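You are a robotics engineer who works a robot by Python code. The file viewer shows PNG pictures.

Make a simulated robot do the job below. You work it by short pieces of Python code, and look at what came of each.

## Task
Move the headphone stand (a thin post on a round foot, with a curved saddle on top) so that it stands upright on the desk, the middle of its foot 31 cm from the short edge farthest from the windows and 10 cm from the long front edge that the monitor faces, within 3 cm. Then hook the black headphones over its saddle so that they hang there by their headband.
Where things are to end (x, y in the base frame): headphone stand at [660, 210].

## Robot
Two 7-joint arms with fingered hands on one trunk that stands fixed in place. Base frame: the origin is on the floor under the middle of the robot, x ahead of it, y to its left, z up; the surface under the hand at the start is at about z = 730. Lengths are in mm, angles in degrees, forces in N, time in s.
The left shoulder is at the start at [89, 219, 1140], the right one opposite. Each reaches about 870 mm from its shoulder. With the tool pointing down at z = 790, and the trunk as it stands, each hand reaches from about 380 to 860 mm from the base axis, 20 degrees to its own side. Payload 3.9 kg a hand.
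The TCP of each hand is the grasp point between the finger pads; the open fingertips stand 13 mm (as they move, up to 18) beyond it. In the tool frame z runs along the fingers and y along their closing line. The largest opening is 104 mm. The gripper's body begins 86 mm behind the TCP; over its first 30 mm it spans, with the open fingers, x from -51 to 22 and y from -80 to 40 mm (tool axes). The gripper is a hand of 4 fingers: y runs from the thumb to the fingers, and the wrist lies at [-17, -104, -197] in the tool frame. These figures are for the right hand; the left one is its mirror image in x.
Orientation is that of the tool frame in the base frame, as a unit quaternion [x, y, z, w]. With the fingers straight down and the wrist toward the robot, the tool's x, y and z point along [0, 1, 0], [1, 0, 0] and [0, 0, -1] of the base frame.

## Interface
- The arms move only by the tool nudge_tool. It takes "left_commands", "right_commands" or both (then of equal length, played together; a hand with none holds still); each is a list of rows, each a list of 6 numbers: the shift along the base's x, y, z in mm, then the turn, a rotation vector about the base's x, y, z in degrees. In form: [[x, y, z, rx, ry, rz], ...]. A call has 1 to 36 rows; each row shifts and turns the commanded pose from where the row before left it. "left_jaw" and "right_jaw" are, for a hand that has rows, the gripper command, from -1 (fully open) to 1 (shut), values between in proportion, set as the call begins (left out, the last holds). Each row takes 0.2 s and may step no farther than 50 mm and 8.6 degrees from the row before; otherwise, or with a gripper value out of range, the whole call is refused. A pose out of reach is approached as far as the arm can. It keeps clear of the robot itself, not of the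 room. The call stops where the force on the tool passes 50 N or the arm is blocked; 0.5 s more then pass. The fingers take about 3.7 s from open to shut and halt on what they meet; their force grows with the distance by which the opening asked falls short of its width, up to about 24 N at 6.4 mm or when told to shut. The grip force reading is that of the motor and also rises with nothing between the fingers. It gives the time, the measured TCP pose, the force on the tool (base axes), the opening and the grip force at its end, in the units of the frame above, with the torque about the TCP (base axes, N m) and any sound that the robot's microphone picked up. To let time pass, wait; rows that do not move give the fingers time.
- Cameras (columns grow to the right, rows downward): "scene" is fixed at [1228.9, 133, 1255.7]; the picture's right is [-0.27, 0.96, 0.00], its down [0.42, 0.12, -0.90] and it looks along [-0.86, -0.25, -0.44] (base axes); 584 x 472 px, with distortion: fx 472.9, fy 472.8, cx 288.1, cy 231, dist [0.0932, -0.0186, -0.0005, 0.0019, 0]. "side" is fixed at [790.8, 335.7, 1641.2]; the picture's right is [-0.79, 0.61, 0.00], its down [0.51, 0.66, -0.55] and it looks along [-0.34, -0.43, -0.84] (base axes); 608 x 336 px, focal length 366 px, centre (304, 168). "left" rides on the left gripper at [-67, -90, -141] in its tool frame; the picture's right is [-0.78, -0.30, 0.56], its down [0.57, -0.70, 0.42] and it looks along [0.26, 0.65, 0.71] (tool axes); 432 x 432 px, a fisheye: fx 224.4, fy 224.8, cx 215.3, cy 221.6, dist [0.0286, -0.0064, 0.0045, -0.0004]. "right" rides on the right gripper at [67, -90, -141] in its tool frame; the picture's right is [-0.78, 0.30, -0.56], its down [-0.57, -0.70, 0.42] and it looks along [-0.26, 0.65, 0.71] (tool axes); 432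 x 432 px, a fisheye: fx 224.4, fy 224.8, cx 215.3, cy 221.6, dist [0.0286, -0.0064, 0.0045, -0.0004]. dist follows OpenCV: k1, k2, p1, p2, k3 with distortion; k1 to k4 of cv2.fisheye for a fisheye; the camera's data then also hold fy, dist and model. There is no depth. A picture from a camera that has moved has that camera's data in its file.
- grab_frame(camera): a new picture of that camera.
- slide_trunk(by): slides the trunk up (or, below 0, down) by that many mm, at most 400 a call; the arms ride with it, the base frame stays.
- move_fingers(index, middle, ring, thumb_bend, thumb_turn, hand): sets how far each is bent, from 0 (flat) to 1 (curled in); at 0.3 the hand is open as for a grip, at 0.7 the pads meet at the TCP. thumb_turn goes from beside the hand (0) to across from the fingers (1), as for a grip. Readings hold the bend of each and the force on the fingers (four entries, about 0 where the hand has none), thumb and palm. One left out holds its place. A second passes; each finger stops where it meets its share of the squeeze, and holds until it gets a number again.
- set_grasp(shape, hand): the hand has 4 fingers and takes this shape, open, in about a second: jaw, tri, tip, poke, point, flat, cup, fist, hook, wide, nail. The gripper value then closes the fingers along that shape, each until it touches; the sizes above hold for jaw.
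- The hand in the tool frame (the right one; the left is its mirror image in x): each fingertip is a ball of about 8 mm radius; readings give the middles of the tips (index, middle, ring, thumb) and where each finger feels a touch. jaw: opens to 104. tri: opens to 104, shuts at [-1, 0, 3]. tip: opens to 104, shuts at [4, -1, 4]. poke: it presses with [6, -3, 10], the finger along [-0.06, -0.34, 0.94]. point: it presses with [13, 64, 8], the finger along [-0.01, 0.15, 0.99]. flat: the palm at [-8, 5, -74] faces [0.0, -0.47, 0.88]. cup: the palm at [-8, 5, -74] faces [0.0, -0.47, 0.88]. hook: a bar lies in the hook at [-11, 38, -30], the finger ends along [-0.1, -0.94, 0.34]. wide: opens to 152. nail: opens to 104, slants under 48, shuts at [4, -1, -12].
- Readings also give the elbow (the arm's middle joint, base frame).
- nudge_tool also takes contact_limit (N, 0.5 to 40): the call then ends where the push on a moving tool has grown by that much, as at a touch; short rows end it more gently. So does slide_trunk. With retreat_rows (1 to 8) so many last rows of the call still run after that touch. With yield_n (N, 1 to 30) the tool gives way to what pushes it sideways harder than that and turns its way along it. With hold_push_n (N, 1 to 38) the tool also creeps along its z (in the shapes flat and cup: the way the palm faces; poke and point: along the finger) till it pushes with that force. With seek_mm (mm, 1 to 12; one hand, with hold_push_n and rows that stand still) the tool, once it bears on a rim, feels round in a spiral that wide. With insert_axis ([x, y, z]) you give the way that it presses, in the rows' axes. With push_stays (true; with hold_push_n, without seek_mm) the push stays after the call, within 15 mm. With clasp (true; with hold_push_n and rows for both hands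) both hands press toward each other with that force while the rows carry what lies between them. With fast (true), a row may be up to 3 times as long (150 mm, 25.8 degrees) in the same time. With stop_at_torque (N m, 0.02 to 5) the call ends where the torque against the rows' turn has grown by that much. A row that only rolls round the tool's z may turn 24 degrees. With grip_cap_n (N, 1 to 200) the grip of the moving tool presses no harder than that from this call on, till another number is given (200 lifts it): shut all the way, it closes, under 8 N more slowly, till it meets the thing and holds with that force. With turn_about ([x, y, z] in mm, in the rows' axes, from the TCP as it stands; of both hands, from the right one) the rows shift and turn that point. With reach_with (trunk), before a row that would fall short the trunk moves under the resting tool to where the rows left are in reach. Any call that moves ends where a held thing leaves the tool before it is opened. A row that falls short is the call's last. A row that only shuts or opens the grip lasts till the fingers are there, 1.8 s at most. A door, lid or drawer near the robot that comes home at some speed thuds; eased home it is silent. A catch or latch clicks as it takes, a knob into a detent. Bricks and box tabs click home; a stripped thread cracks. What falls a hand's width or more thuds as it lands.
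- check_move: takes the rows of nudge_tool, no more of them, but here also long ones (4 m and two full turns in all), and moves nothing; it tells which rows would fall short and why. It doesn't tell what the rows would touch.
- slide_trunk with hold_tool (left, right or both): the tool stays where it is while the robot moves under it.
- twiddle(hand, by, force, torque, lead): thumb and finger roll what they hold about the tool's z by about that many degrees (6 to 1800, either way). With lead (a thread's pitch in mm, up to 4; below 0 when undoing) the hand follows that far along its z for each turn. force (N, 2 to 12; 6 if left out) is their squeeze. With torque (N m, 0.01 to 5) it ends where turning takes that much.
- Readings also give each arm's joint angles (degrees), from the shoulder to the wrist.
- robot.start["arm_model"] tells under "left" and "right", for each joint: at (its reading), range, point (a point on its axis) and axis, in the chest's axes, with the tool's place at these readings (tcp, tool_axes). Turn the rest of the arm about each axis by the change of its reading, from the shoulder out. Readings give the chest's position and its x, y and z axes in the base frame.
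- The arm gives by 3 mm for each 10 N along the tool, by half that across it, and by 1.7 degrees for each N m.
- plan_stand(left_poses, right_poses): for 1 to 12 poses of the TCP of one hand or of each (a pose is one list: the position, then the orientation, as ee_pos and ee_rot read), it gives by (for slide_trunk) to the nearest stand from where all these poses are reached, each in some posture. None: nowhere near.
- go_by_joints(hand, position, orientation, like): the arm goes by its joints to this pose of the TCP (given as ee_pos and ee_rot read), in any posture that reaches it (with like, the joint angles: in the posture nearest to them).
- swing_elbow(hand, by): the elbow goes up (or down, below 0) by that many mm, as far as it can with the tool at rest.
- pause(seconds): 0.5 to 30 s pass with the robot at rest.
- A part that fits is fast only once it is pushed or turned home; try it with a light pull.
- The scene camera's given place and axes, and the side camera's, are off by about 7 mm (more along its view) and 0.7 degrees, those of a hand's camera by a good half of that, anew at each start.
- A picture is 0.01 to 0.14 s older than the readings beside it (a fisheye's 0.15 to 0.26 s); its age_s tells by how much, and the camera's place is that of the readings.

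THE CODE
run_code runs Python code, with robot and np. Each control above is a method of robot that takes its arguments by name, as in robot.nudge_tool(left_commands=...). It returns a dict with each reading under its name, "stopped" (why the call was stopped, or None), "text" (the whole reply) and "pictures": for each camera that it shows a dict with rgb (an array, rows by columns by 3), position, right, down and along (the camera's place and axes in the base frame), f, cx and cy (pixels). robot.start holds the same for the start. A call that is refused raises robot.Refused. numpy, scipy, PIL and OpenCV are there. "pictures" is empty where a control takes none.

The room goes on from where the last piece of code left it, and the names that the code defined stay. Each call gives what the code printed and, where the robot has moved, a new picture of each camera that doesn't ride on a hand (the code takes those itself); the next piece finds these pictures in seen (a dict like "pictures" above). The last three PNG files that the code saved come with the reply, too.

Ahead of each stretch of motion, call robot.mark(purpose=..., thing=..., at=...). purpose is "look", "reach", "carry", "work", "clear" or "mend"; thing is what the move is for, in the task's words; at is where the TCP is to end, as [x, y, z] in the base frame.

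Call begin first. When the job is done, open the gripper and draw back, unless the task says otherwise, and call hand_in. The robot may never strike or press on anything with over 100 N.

Request:
begin()

```text
The code runs in /workdir/runs/start0.
time: 0.0
left_ee_pos: [556.0, 102.5, 1071.9]
left_ee_rot: [0.707, 0.708, 0.0, 0.0]
left_ft_force: [-0.7, -0.8, -0.3]
left_wrist_torque: [0.02, -0.05, 0.01]
left_grip_width: 103.3
left_gripper_force: 0.1
left_shape: jaw
left_bend: [0.3, 0.3, 0.3, 0.3, 0.98]
left_finger forces: [0.1, 0.1, 0.0, 0.1, 0.0, 0.0]
left_fingertips: [[-12.3, 58.8, 2.9], [10.5, 60.3, 4.2], [34.9, 60.5, 0.2], [-0.4, -59.8, -0.1]]
left_joint angles: [70.8, 59.3, -37.7, 104.8, -116.4, 94.9, -128.8]
left_elbow: [310.8, 405.3, 1142.4]
right_ee_pos: [482.8, -367.3, 1074.1]
right_ee_rot: [0.707, 0.707, -0.001, 0.0]
right_ft_force: [0.0, 0.6, -0.1]
right_wrist_torque: [0.0, 0.01, 0.02]
right_grip_width: 104.0
right_gripper_force: 0.1
right_shape: jaw
right_bend: [0.3, 0.3, 0.3, 0.3, 0.98]
right_finger forces: [0.0, 0.0, 0.0, 0.0, 0.0, 0.0]
right_fingertips: [[12.7, 59.0, 3.6], [-10.6, 60.1, 3.8], [-34.9, 59.0, 0.3], [-0.2, -59.6, 1.0]]
right_joint angles: [1.6, 80.7, 25.0, 130.0, 77.0, -86.9, 36.1]
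right_elbow: [100.8, -510.1, 1095.1]
trunk travel left (down, up): [-580.0, 360.0]
chest position: [0.2, -0.6, 1127.1]
chest axes: [[1.0, -0.0002, -0.0002], [0.0002, 1.0, 0.0001], [0.0002, -0.0001, 1.0]]
at 0 s; pictures: scene, side
```

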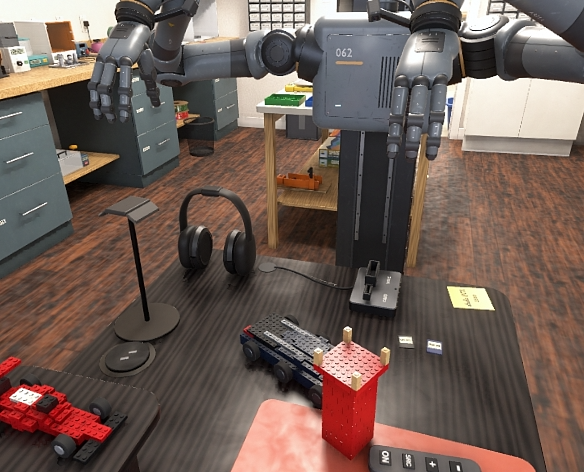

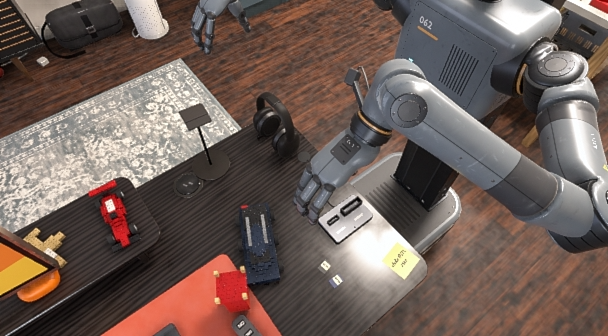

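```python
from PIL import Image
import cv2, os
print(robot.start.keys())
P=robot.start['pictures']
for k,v in P.items():
    print(k,{a:b for a,b in v.items() if a!='rgb'})
def save(img,name,s=1,box=None):
    im=Image.fromarray(np.asarray(img))
    if box: im=im.crop(box)
    im=im.resize((int(im.width*s),int(im.height*s)),Image.LANCZOS)
    im.save(name)
save(P['scene']['rgb'],'a.png',2.5)
save(P['side']['rgb'],'b.png',2.5)
r=robot.grab_frame(camera='right'); l=robot.grab_frame(camera='left')
print(r.keys())
R0=r['pictures']['right'];L0=l['pictures']['left']
save(np.hstack([L0['rgb'],R0['rgb']]),'c.png',2)
print({a:b for a,b in R0.items() if a!='rgb'})
print(robot.start['arm_model'])
```

```text
dict_keys(['stopped', 'text', 'time', 'left_ee_pos', 'left_ee_rot', 'left_ft_force', 'left_wrist_torque', 'left_grip_width', 'left_gripper_force', 'left_shape', 'left_bend', 'left_finger forces', 'left_fingertips', 'left_joint angles', 'left_elbow', 'right_ee_pos', 'right_ee_rot', 'right_ft_force', 'right_wrist_torque', 'right_grip_width', 'right_gripper_force', 'right_shape', 'right_bend', 'right_finger forces', 'right_fingertips', 'right_joint angles', 'right_elbow', 'trunk travel left (down, up)', 'chest position', 'chest axes', 'pictures', 'arm_model'])
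scene {'position': array([1228.9,  133. , 1255.7]), 'right': array([-0.2748,  0.9615,  0.    ]), 'down': array([ 0.4234,  0.121 , -0.8978]), 'along': array([-0.8633, -0.2467, -0.4403]), 'f': 472.9, 'cx': 288.1, 'cy': 231.0, 'fy': 472.8, 'dist': array([ 0.0932, -0.0186, -0.0005,  0.0019,  0.    ]), 'model': 'radial', 'age_s': 0.102}
right {'position': array([ 391.8, -300. , 1214. ]), 'right': array([ 0.2945, -0.7763,  0.5574]), 'down': array([-0.7012, -0.5718, -0.4259]), 'along': array([ 0.6493, -0.2655, -0.7126]), 'f': 224.4, 'cx': 215.3, 'cy': 221.6, 'fy': 224.8, 'dist': array([ 0.0286, -0.0064,  0.0045, -0.0004]), 'model': 'fisheye', 'age_s': 0.219}
left {'position': array([ 464.6,   33.9, 1212.2]), 'right': array([-0.296 , -0.7754, -0.5578]), 'down': array([-0.7003,  0.5733, -0.4253]), 'along': array([ 0.6496,  0.2648, -0.7127]), 'f': 224.4, 'cx': 215.3, 'cy': 221.6, 'fy': 224.8, 'dist': array([ 0.0286, -0.0064,  0.0045, -0.0004]), 'model': 'fisheye', 'age_s': 0.166}
side {'position': array([ 790.8,  335.7, 1641.2]), 'right': array([-0.7907,  0.6122,  0.    ]), 'down': array([ 0.5122,  0.6615, -0.5478]), 'along': array([-0.3353, -0.4331, -0.8366]), 'f': 365.6, 'cx': 304.0, 'cy': 168.0, 'age_s': 0.132}
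dict_keys(['stopped', 'text', 'taken', 'pictures'])
{'position': array([ 391.8, -300. , 1214. ]), 'right': array([ 0.2945, -0.7763,  0.5574]), 'down': array([-0.7012, -0.5718, -0.4259]), 'along': array([ 0.6493, -0.2655, -0.7126]), 'f': 224.4, 'cx': 215.3, 'cy': 221.6, 'fy': 224.8, 'dist': array([ 0.0286, -0.0064,  0.0045, -0.0004]), 'model': 'fisheye', 'age_s': 0.219}
{'left': {'at': [70.77, 59.28, -37.75, 104.77, -116.39, 94.87, -128.84], 'range': [[-66.0, 170.0], [-23.0, 147.0], [-147.0, 147.0], [2.0, 144.0], [-164.0, 164.0], [-115.0, 115.0], [-172.0, 172.0]], 'point': [[69.8, 153.6, 0.1], [89.2, 219.1, 13.2], [150.0, 280.9, 10.2], [311.1, 406.8, 16.4], [385.1, 338.0, 67.3], [450.6, 119.6, 141.3], [483.7, 119.6, 97.4]], 'axis': [[0.0, -0.9554, -0.2955], [0.3292, -0.279, 0.9021], [-0.7007, -0.7126, 0.0354], [0.2989, -0.3382, -0.8923], [-0.4478, 0.776, -0.4441], [0.622, 0.6272, 0.4688], [-0.602, 0.0002, 0.7985]], 'slides': [False, False, False, False, False, False, False], 'tcp': [555.1, 102.7, -55.2], 'tool_axes': [[0.0, 1.0, -0.0002], [1.0, 0.0, 0.0002], [0.0002, -0.0002, -1.0]]}, 'right': {'at': [1.6, 80.68, 25.03, 130.04, 77.01, -86.85, 36.07], 'range': [[-66.0, 170.0], [-23.0, 147.0], [-147.0, 147.0], [2.0, 144.0], [-164.0, 164.0], [-115.0, 115.0], [-172.0, 172.0]], 'point': [[69.8, -153.5, 0.1], [70.4, -223.0, 0.1], [71.5, -308.6, -13.9], [100.7, -510.1, -33.5], [192.0, -469.7, 19.5], [377.9, -383.1, 143.8], [411.0, -383.1, 99.9]], 'axis': [[0.0, -0.9553, 0.2956], [-0.9996, -0.0083, -0.0268], [0.0125, -0.9868, -0.1617], [-0.4457, -0.1503, 0.8825], [0.6773, 0.588, 0.4421], [0.4702, -0.8082, 0.3545], [0.6022, 0.0001, -0.7984]], 'slides': [False, False, False, False, False, False, False], 'tcp': [482.4, -366.3, -52.7], 'tool_axes': [[-0.0003, 1.0, 0.0], [1.0, 0.0003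, 0.0005], [0.0005, 0.0, -1.0]]}}
at 0 s; pictures: a.png, b.png, c.png
```

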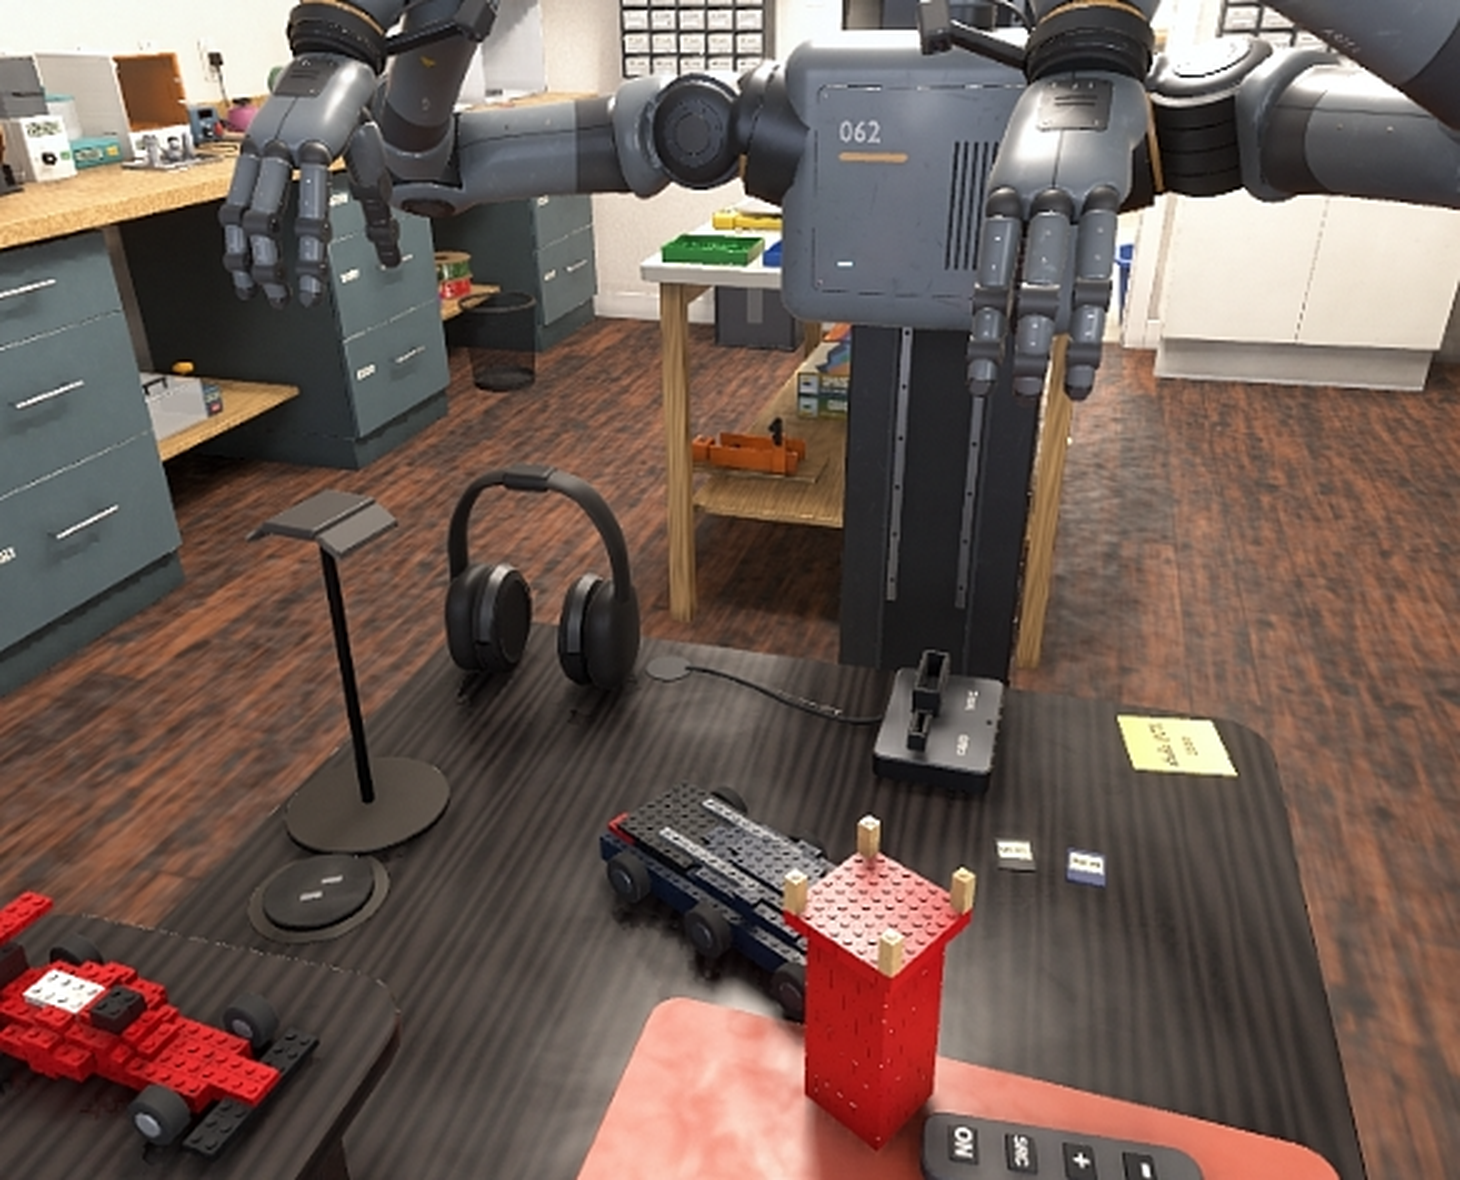

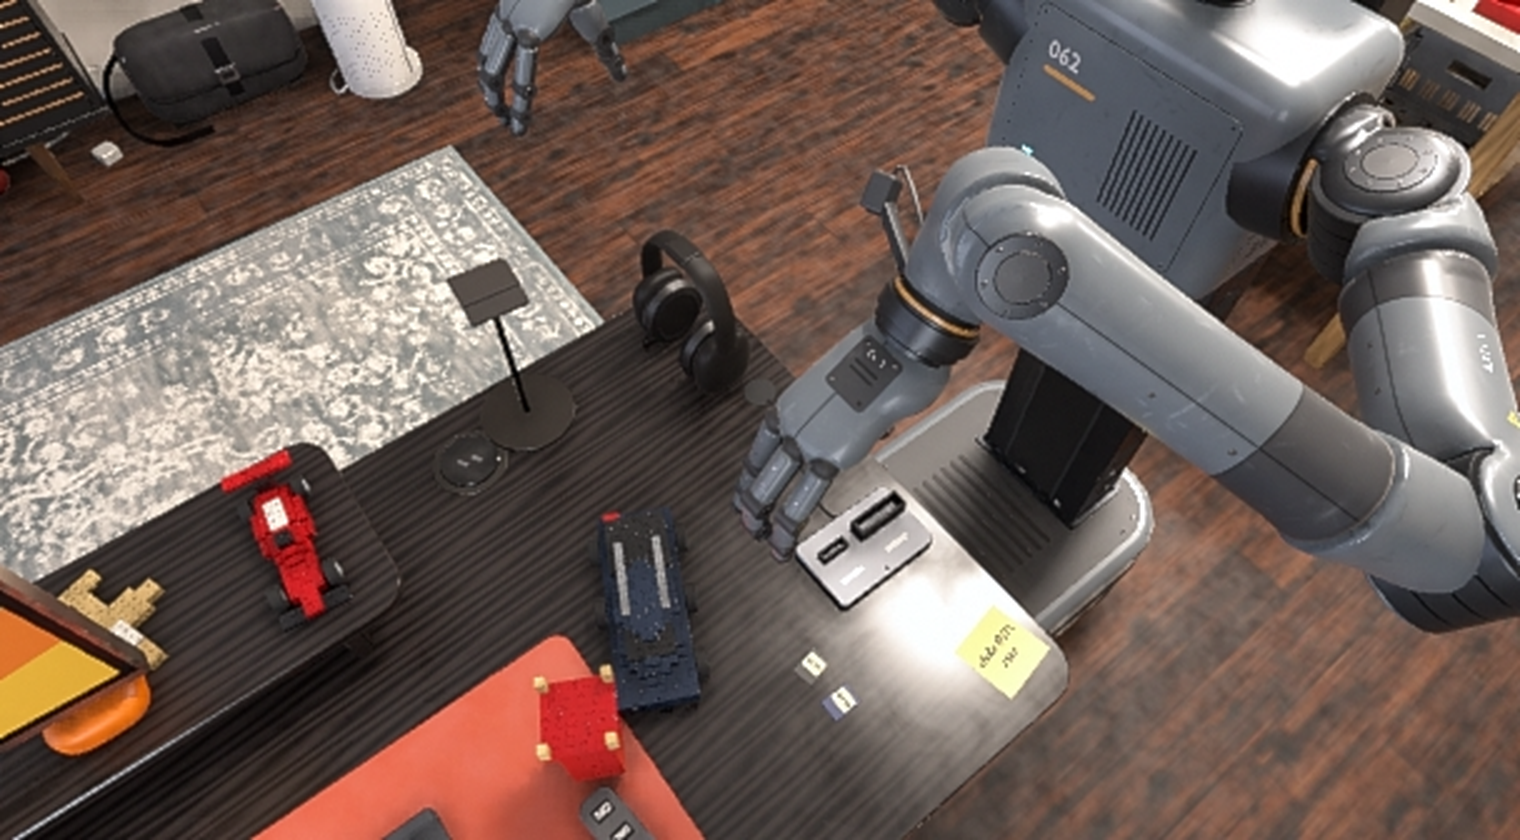

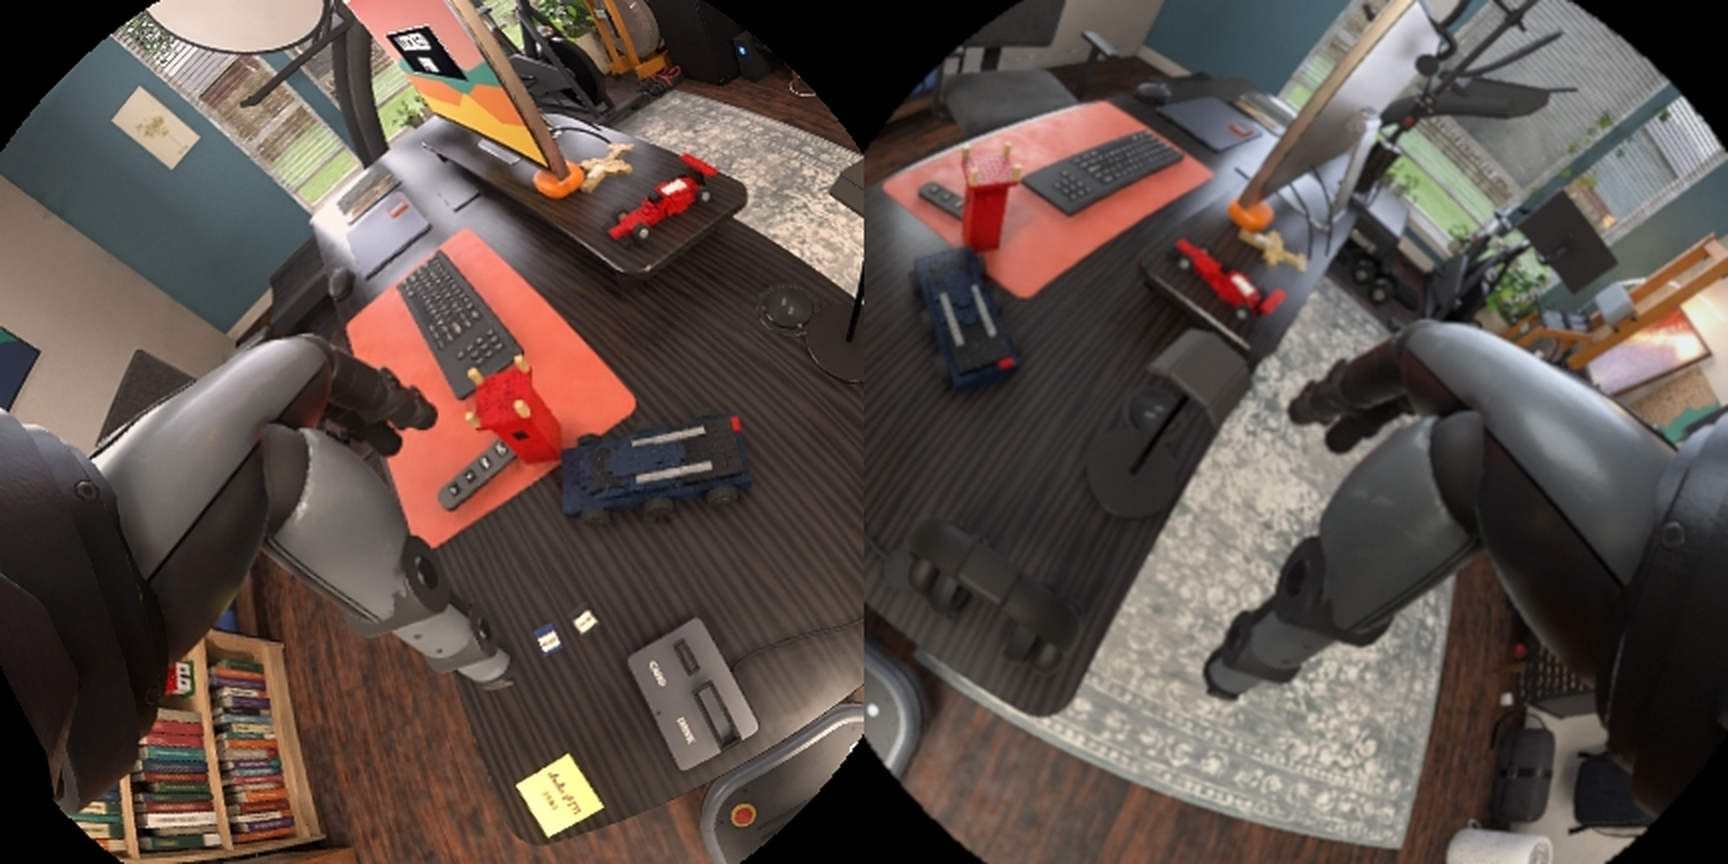

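```python
from scipy.spatial.transform import Rotation as Rot
from scipy.optimize import least_squares
from PIL import ImageDraw
np.set_printoptions(precision=1,suppress=True)
def K(c): return np.array([[c['f'],0,c['cx']],[0,c.get('fy',c['f']),c['cy']],[0,0,1.]])
def RM(c): return np.array([c['right'],c['down'],c['along']],float)
def ray(c,u,v):
    p=np.array([[[u,v]]],float)
    m=c.get('model')
    if m=='fisheye': q=cv2.fisheye.undistortPoints(p,K(c),np.array(c['dist'],float))[0,0]
    elif m=='radial': q=cv2.undistortPoints(p,K(c),np.array(c['dist'],float))[0,0]
    else: q=np.array([(u-c['cx'])/c['f'],(v-c['cy'])/c['f']])
    d=RM(c).T@np.array([q[0],q[1],1]); return d/np.linalg.norm(d)
def proj(c,X):
    X=np.atleast_2d(np.array(X,float)); Y=(X-c['position'])@RM(c).T
    m=c.get('model')
    if m=='fisheye':
        r=np.hypot(Y[:,0],Y[:,1]); th=np.arctan2(r,Y[:,2]); k=c['dist']
        td=th*(1+k[0]*th**2+k[1]*th**4+k[2]*th**6+k[3]*th**8)
        return np.stack([c['cx']+c['f']*td*Y[:,0]/r,c['cy']+c['fy']*td*Y[:,1]/r],1)
    d=np.array(c['dist'],float) if m=='radial' else np.zeros(5)
    return cv2.projectPoints(Y.reshape(-1,1,3),np.zeros(3),np.zeros(3),K(c),d)[0][:,0]
def onz(c,u,v,z):
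    d=ray(c,u,v); return c['position']+d*(z-c['position'][2])/d[2]
def tri(*obs):
    A=np.zeros((3,3));b=np.zeros(3)
    for c,u,v in obs:
        d=ray(c,u,v);M=np.eye(3)-np.outer(d,d);A+=M;b+=M@c['position']
    X=np.linalg.solve(A,b)
    return X,[ (proj(c,X)[0]-[u,v]).round(1).tolist() for c,u,v in obs]
def zoom(c,box,s,name=None,gamma=0.6,pts=None,grid=10,lines=None):
    a=(255*(np.asarray(c['rgb'])/255.)**gamma).astype(np.uint8)
    im=Image.fromarray(a).crop(box); im=im.resize((int(im.width*s),int(im.height*s)),Image.BICUBIC)
    d=ImageDraw.Draw(im)
    f=lambda u,v:((u+.5-box[0])*s,(v+.5-box[1])*s)
    if grid:
        for u in range((box[0]//grid+1)*grid,box[2],grid):
            x=f(u,0)[0]; d.line([x,0,x,8],fill='yellow'); d.text((x-8,9),str(u),fill='yellow')
        for v in range((box[1]//grid+1)*grid,box[3],grid):
            y=f(0,v)[1]; d.line([0,y,8,y],fill='yellow'); d.text((10,y-5),str(v),fill='yellow')
        for u in range((box[0]//grid+1)*grid,box[2],grid):
            for v in range((box[1]//grid+1)*grid,box[3],grid):
                x,y=f(u,v); d.point([x,y],fill='yellow')
    if pts is not None:
        for u,v in proj(c,pts):
            x,y=f(u,v); d.ellipse([x-1.5,y-1.5,x+1.5,y+1.5],fill='lime')
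    if lines is not None:
        for L in lines:
            d.line([f(u,v) for u,v in proj(c,L)],fill='cyan')
    if name: im.save(name)
    return im
S0=P['scene'];D0=P['side']
zoom(S0,(85,180,275,380),6,'a.png')
zoom(D0,(165,80,320,205),8,'b.png')
zoom(R0,(0,150,210,370),6,'c.png')
```

```text
at 0 s; pictures: a.png, b.png, c.png
```

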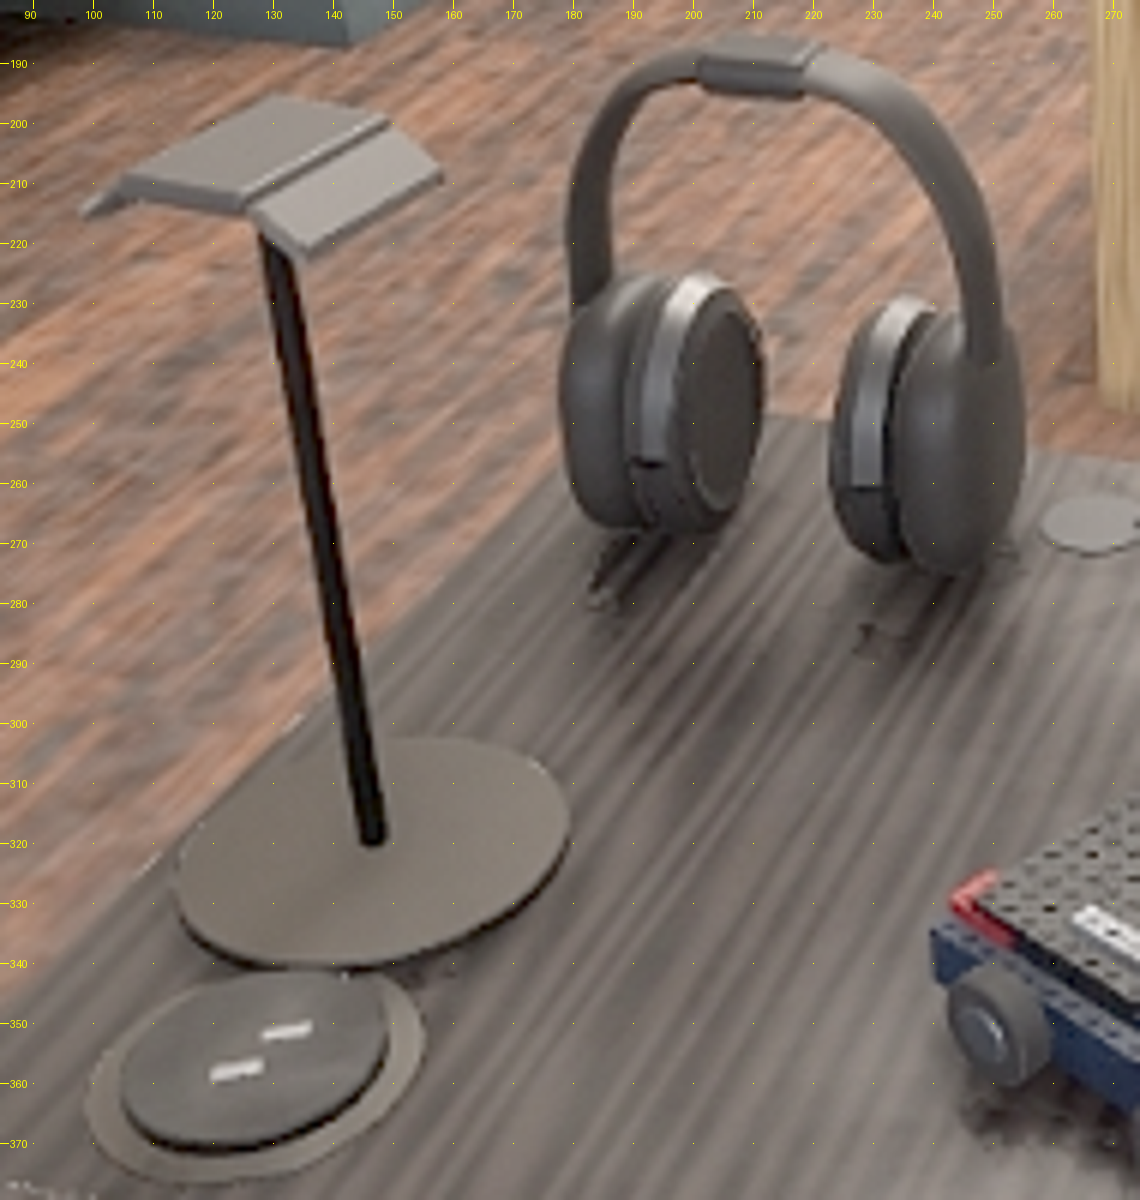

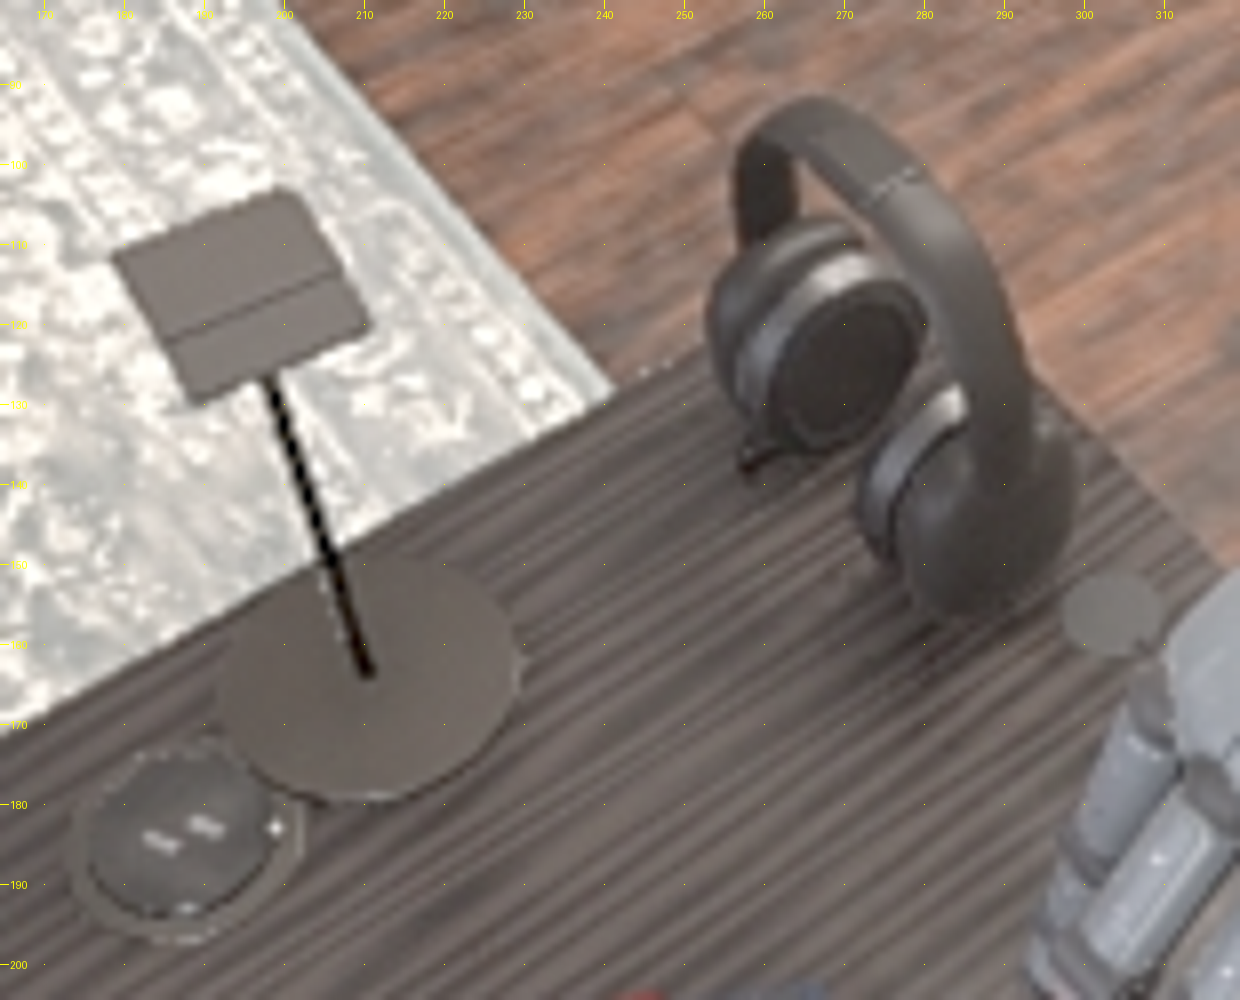

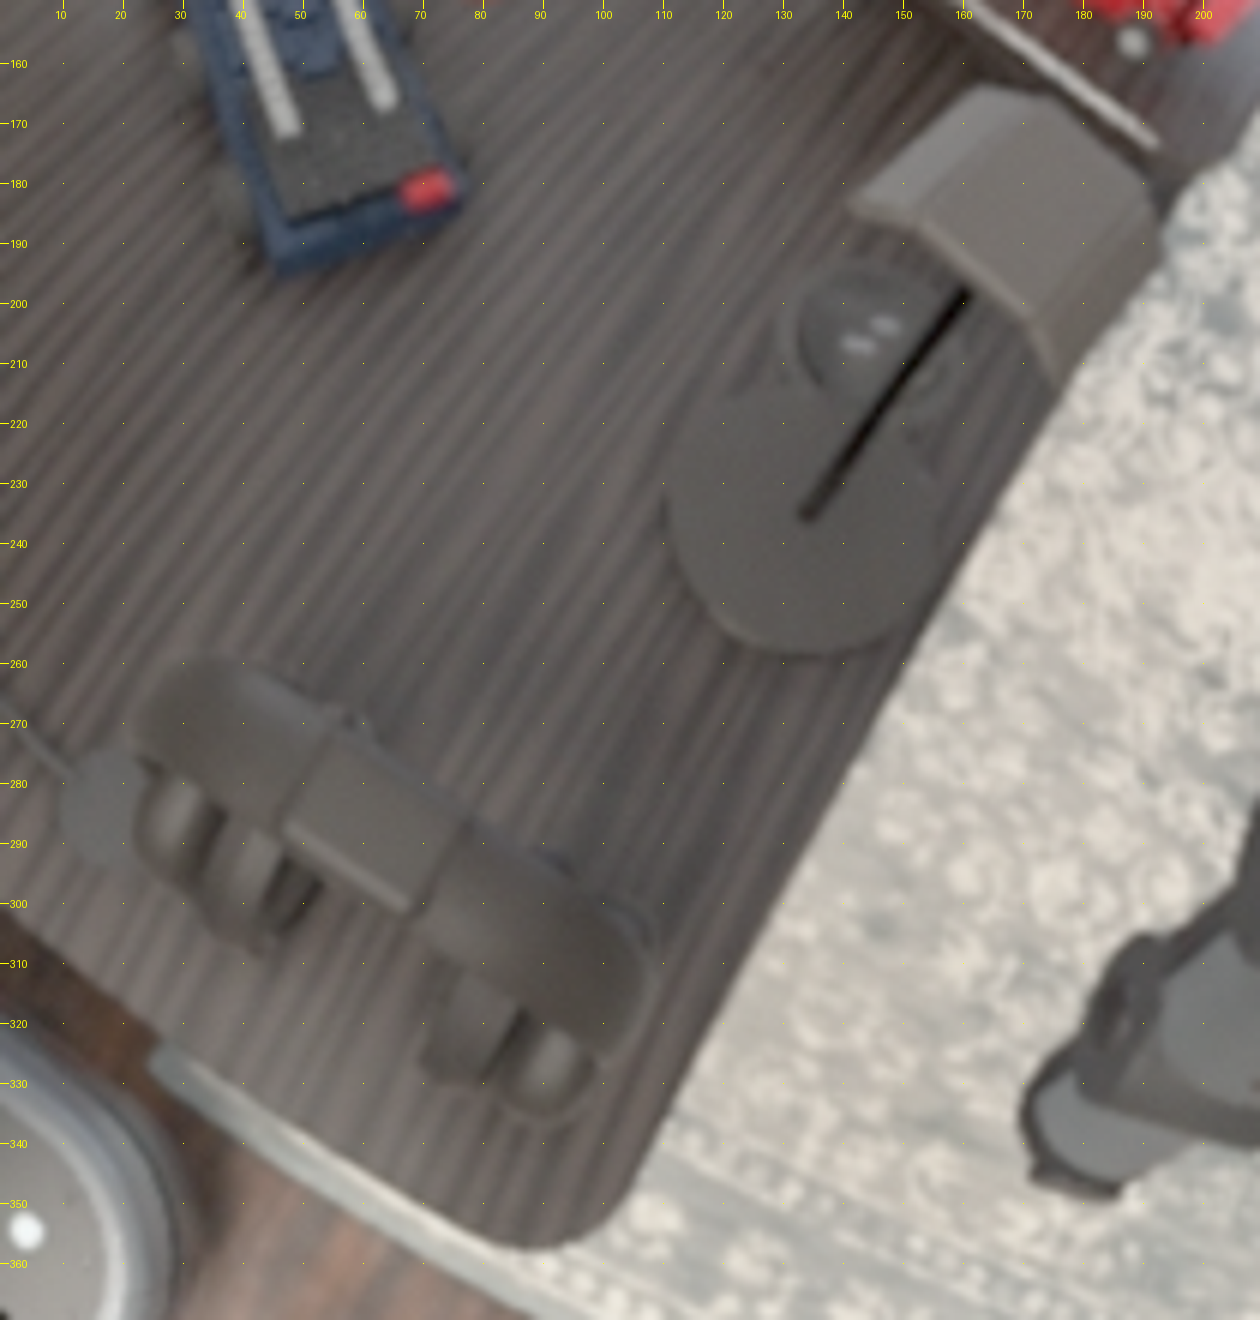

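```python
print('post base',tri((S0,146.5,319.5),(D0,210.3,163.7),(R0,133.7,235.3)))
zoom(S0,(300,250,520,470),6,'a.png',gamma=0.8)
zoom(D0,(200,180,440,330),6,'b.png',gamma=0.9)
zoom(L0,(210,130,432,432),4.5,'c.png',gamma=0.8)
```

```text
post base (array([ 637.3, -302.9,  744.9]), [[-3.6, -0.5], [2.3, 0.9], [0.3, -0.9]])
at 0 s; pictures: a.png, b.png, c.png
```

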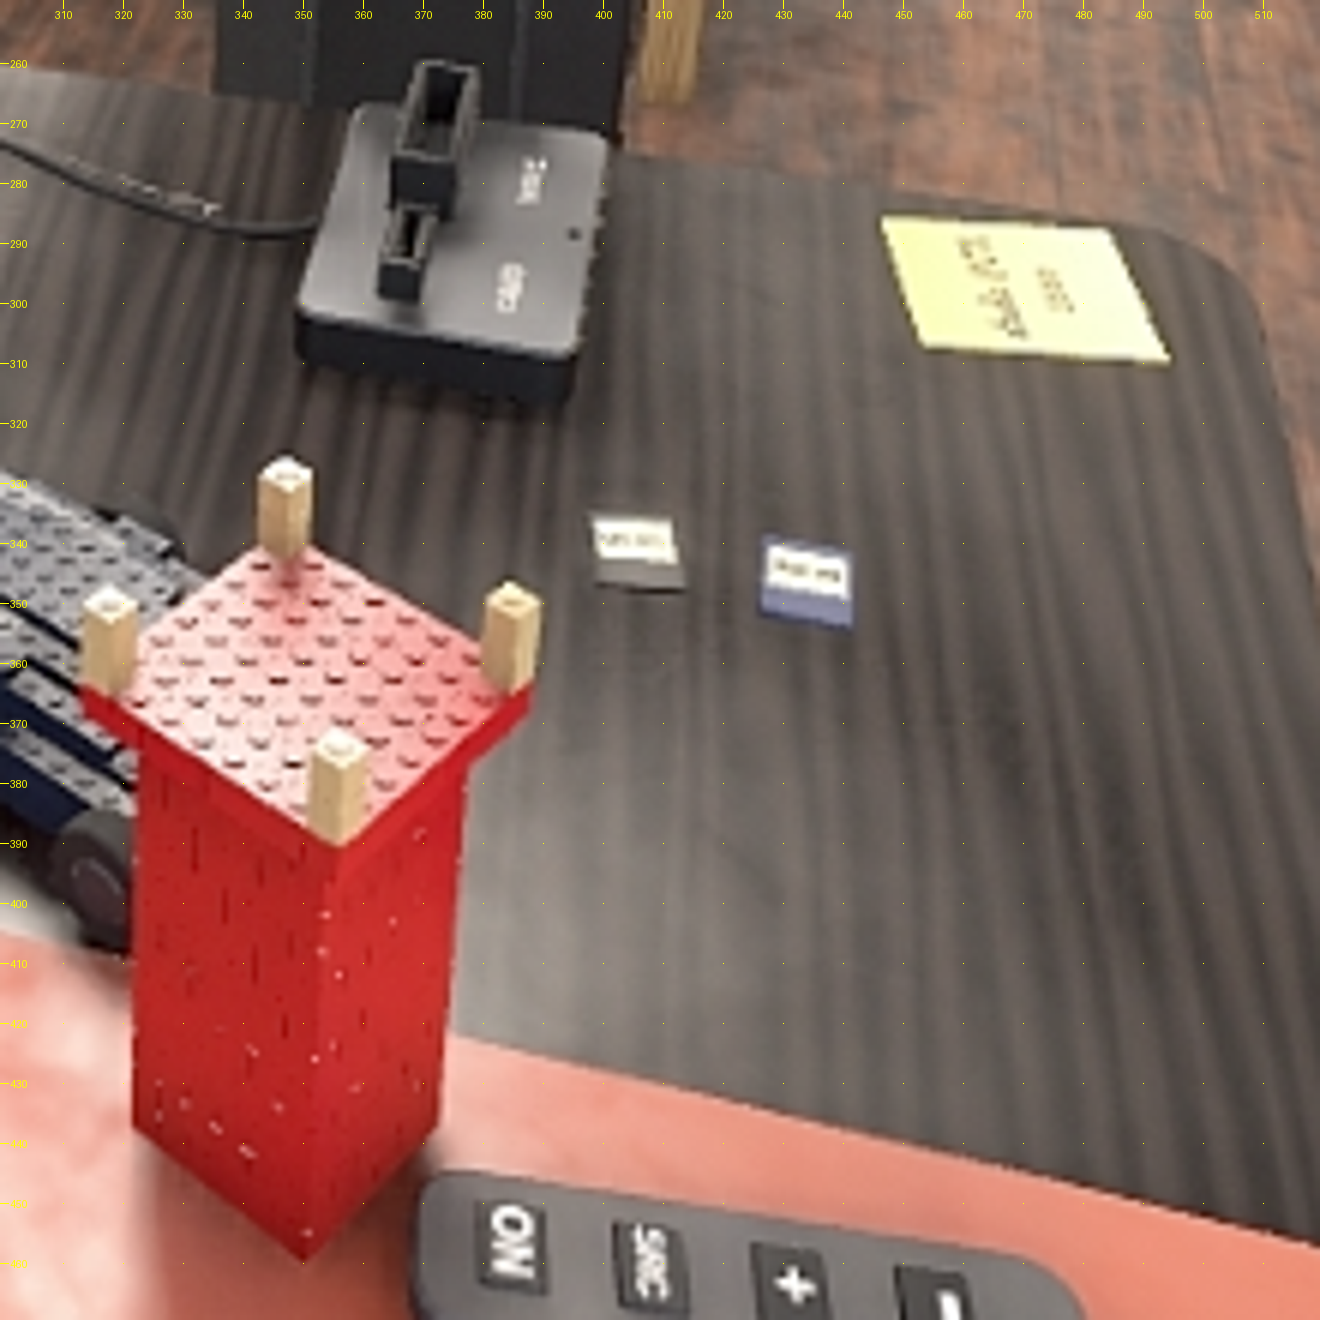

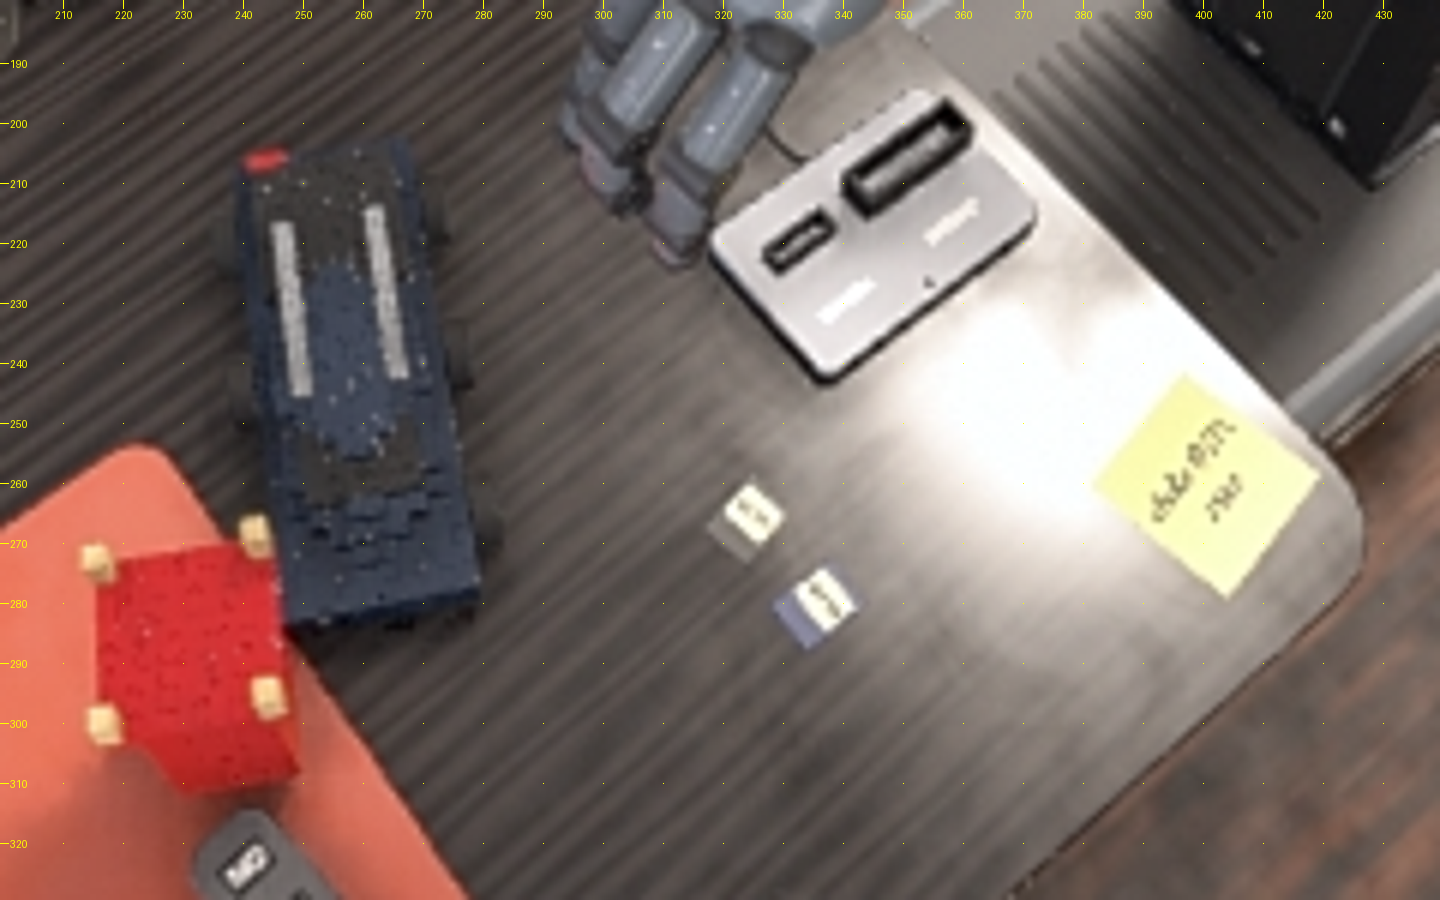

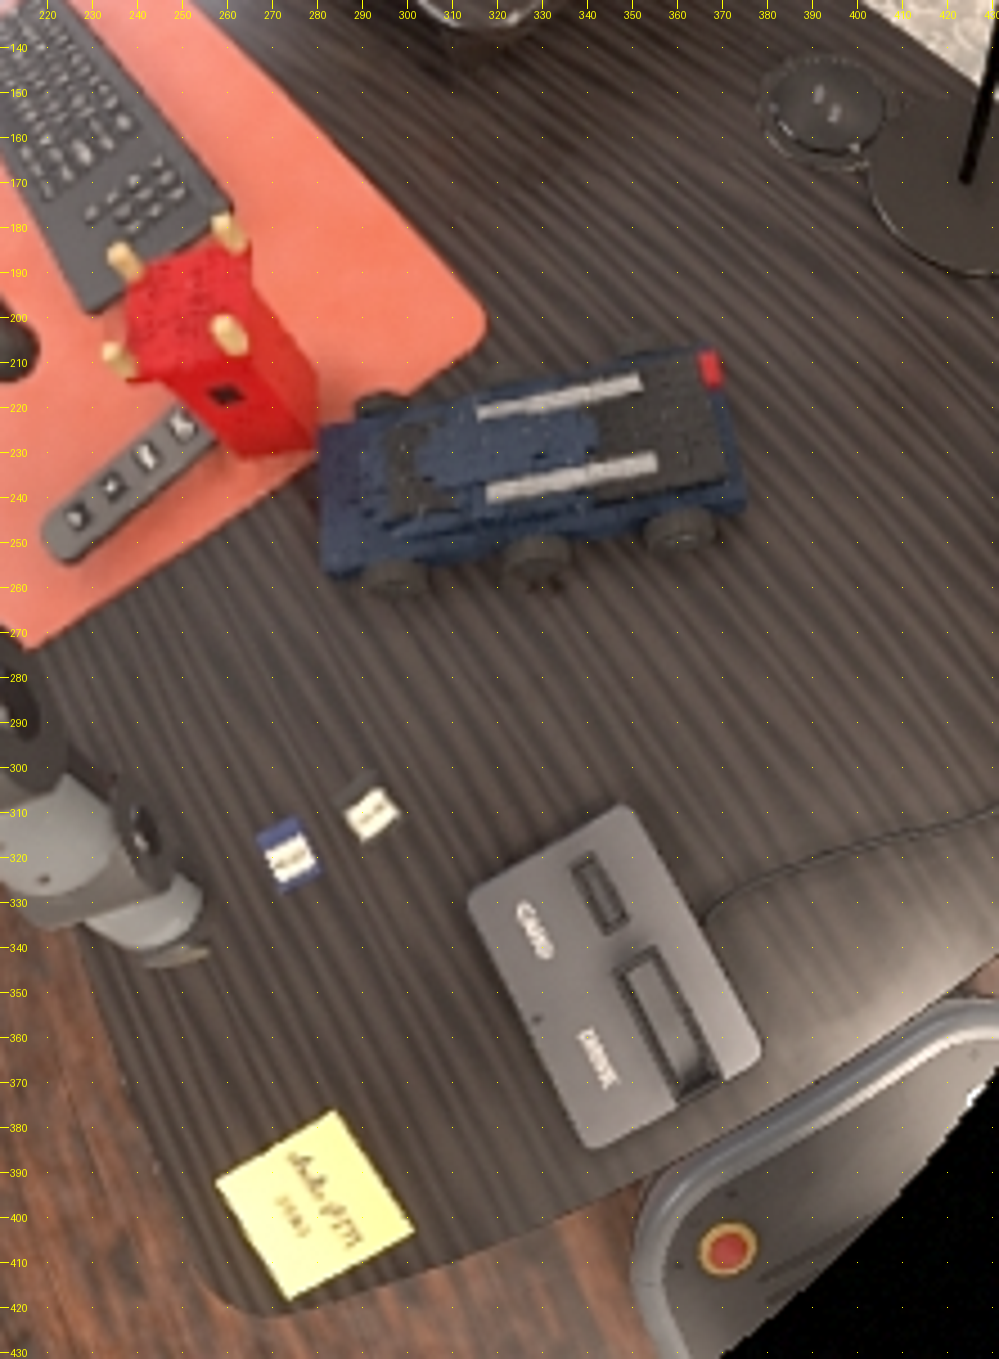

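```python
def tips(st,h):
    Rm=Rot.from_quat(st[h+'_ee_rot']).as_matrix()
    return np.array(st[h+'_fingertips'])@Rm.T+np.array(st[h+'_ee_pos'])
T=np.vstack([tips(robot.start,'left'),tips(robot.start,'right')])
zoom(R0,(0,60,230,220),6,'a.png',gamma=0.8)
a=zoom(S0,(80,70,180,140),8,pts=T); b=zoom(S0,(370,100,470,170),8,pts=T)
c=zoom(D0,(170,0,270,70),8,pts=T); d=zoom(D0,(270,170,370,240),8,pts=T)
Image.fromarray(np.vstack([np.hstack([a,b]),np.hstack([c,d])])).save('b.png')
print(proj(S0,T),proj(D0,T),proj(R0,T[4:]),proj(L0,T[:4]))
a=zoom(R0,(150,170,270,370),6,pts=T[4:]); b=zoom(L0,(160,170,280,370),6,pts=T[:4])
Image.fromarray(np.hstack([a,b])).save('c.png')
```

```text
[[385.8 156.4]
 [403.6 159.1]
 [423.8 157.5]
 [401.8 132.3]
 [119.2 120.2]
 [106.4 119.4]
 [ 93.5 116. ]
 [149.8 104.3]] [[297.7 202.6]
 [305.  212.7]
 [313.7 221.9]
 [352.6 171.4]
 [208.   52.6]
 [202.8  47.7]
 [197.9  41. ]
 [247.4  29.4]] [[222.1 208.2]
 [240.4 221.4]
 [260.  234.4]
 [190.3 335.4]] [[206.6 209.1]
 [189.5 222.2]
 [169.4 234.1]
 [239.1 335.5]]
at 0 s; pictures: a.png, b.png, c.png
```

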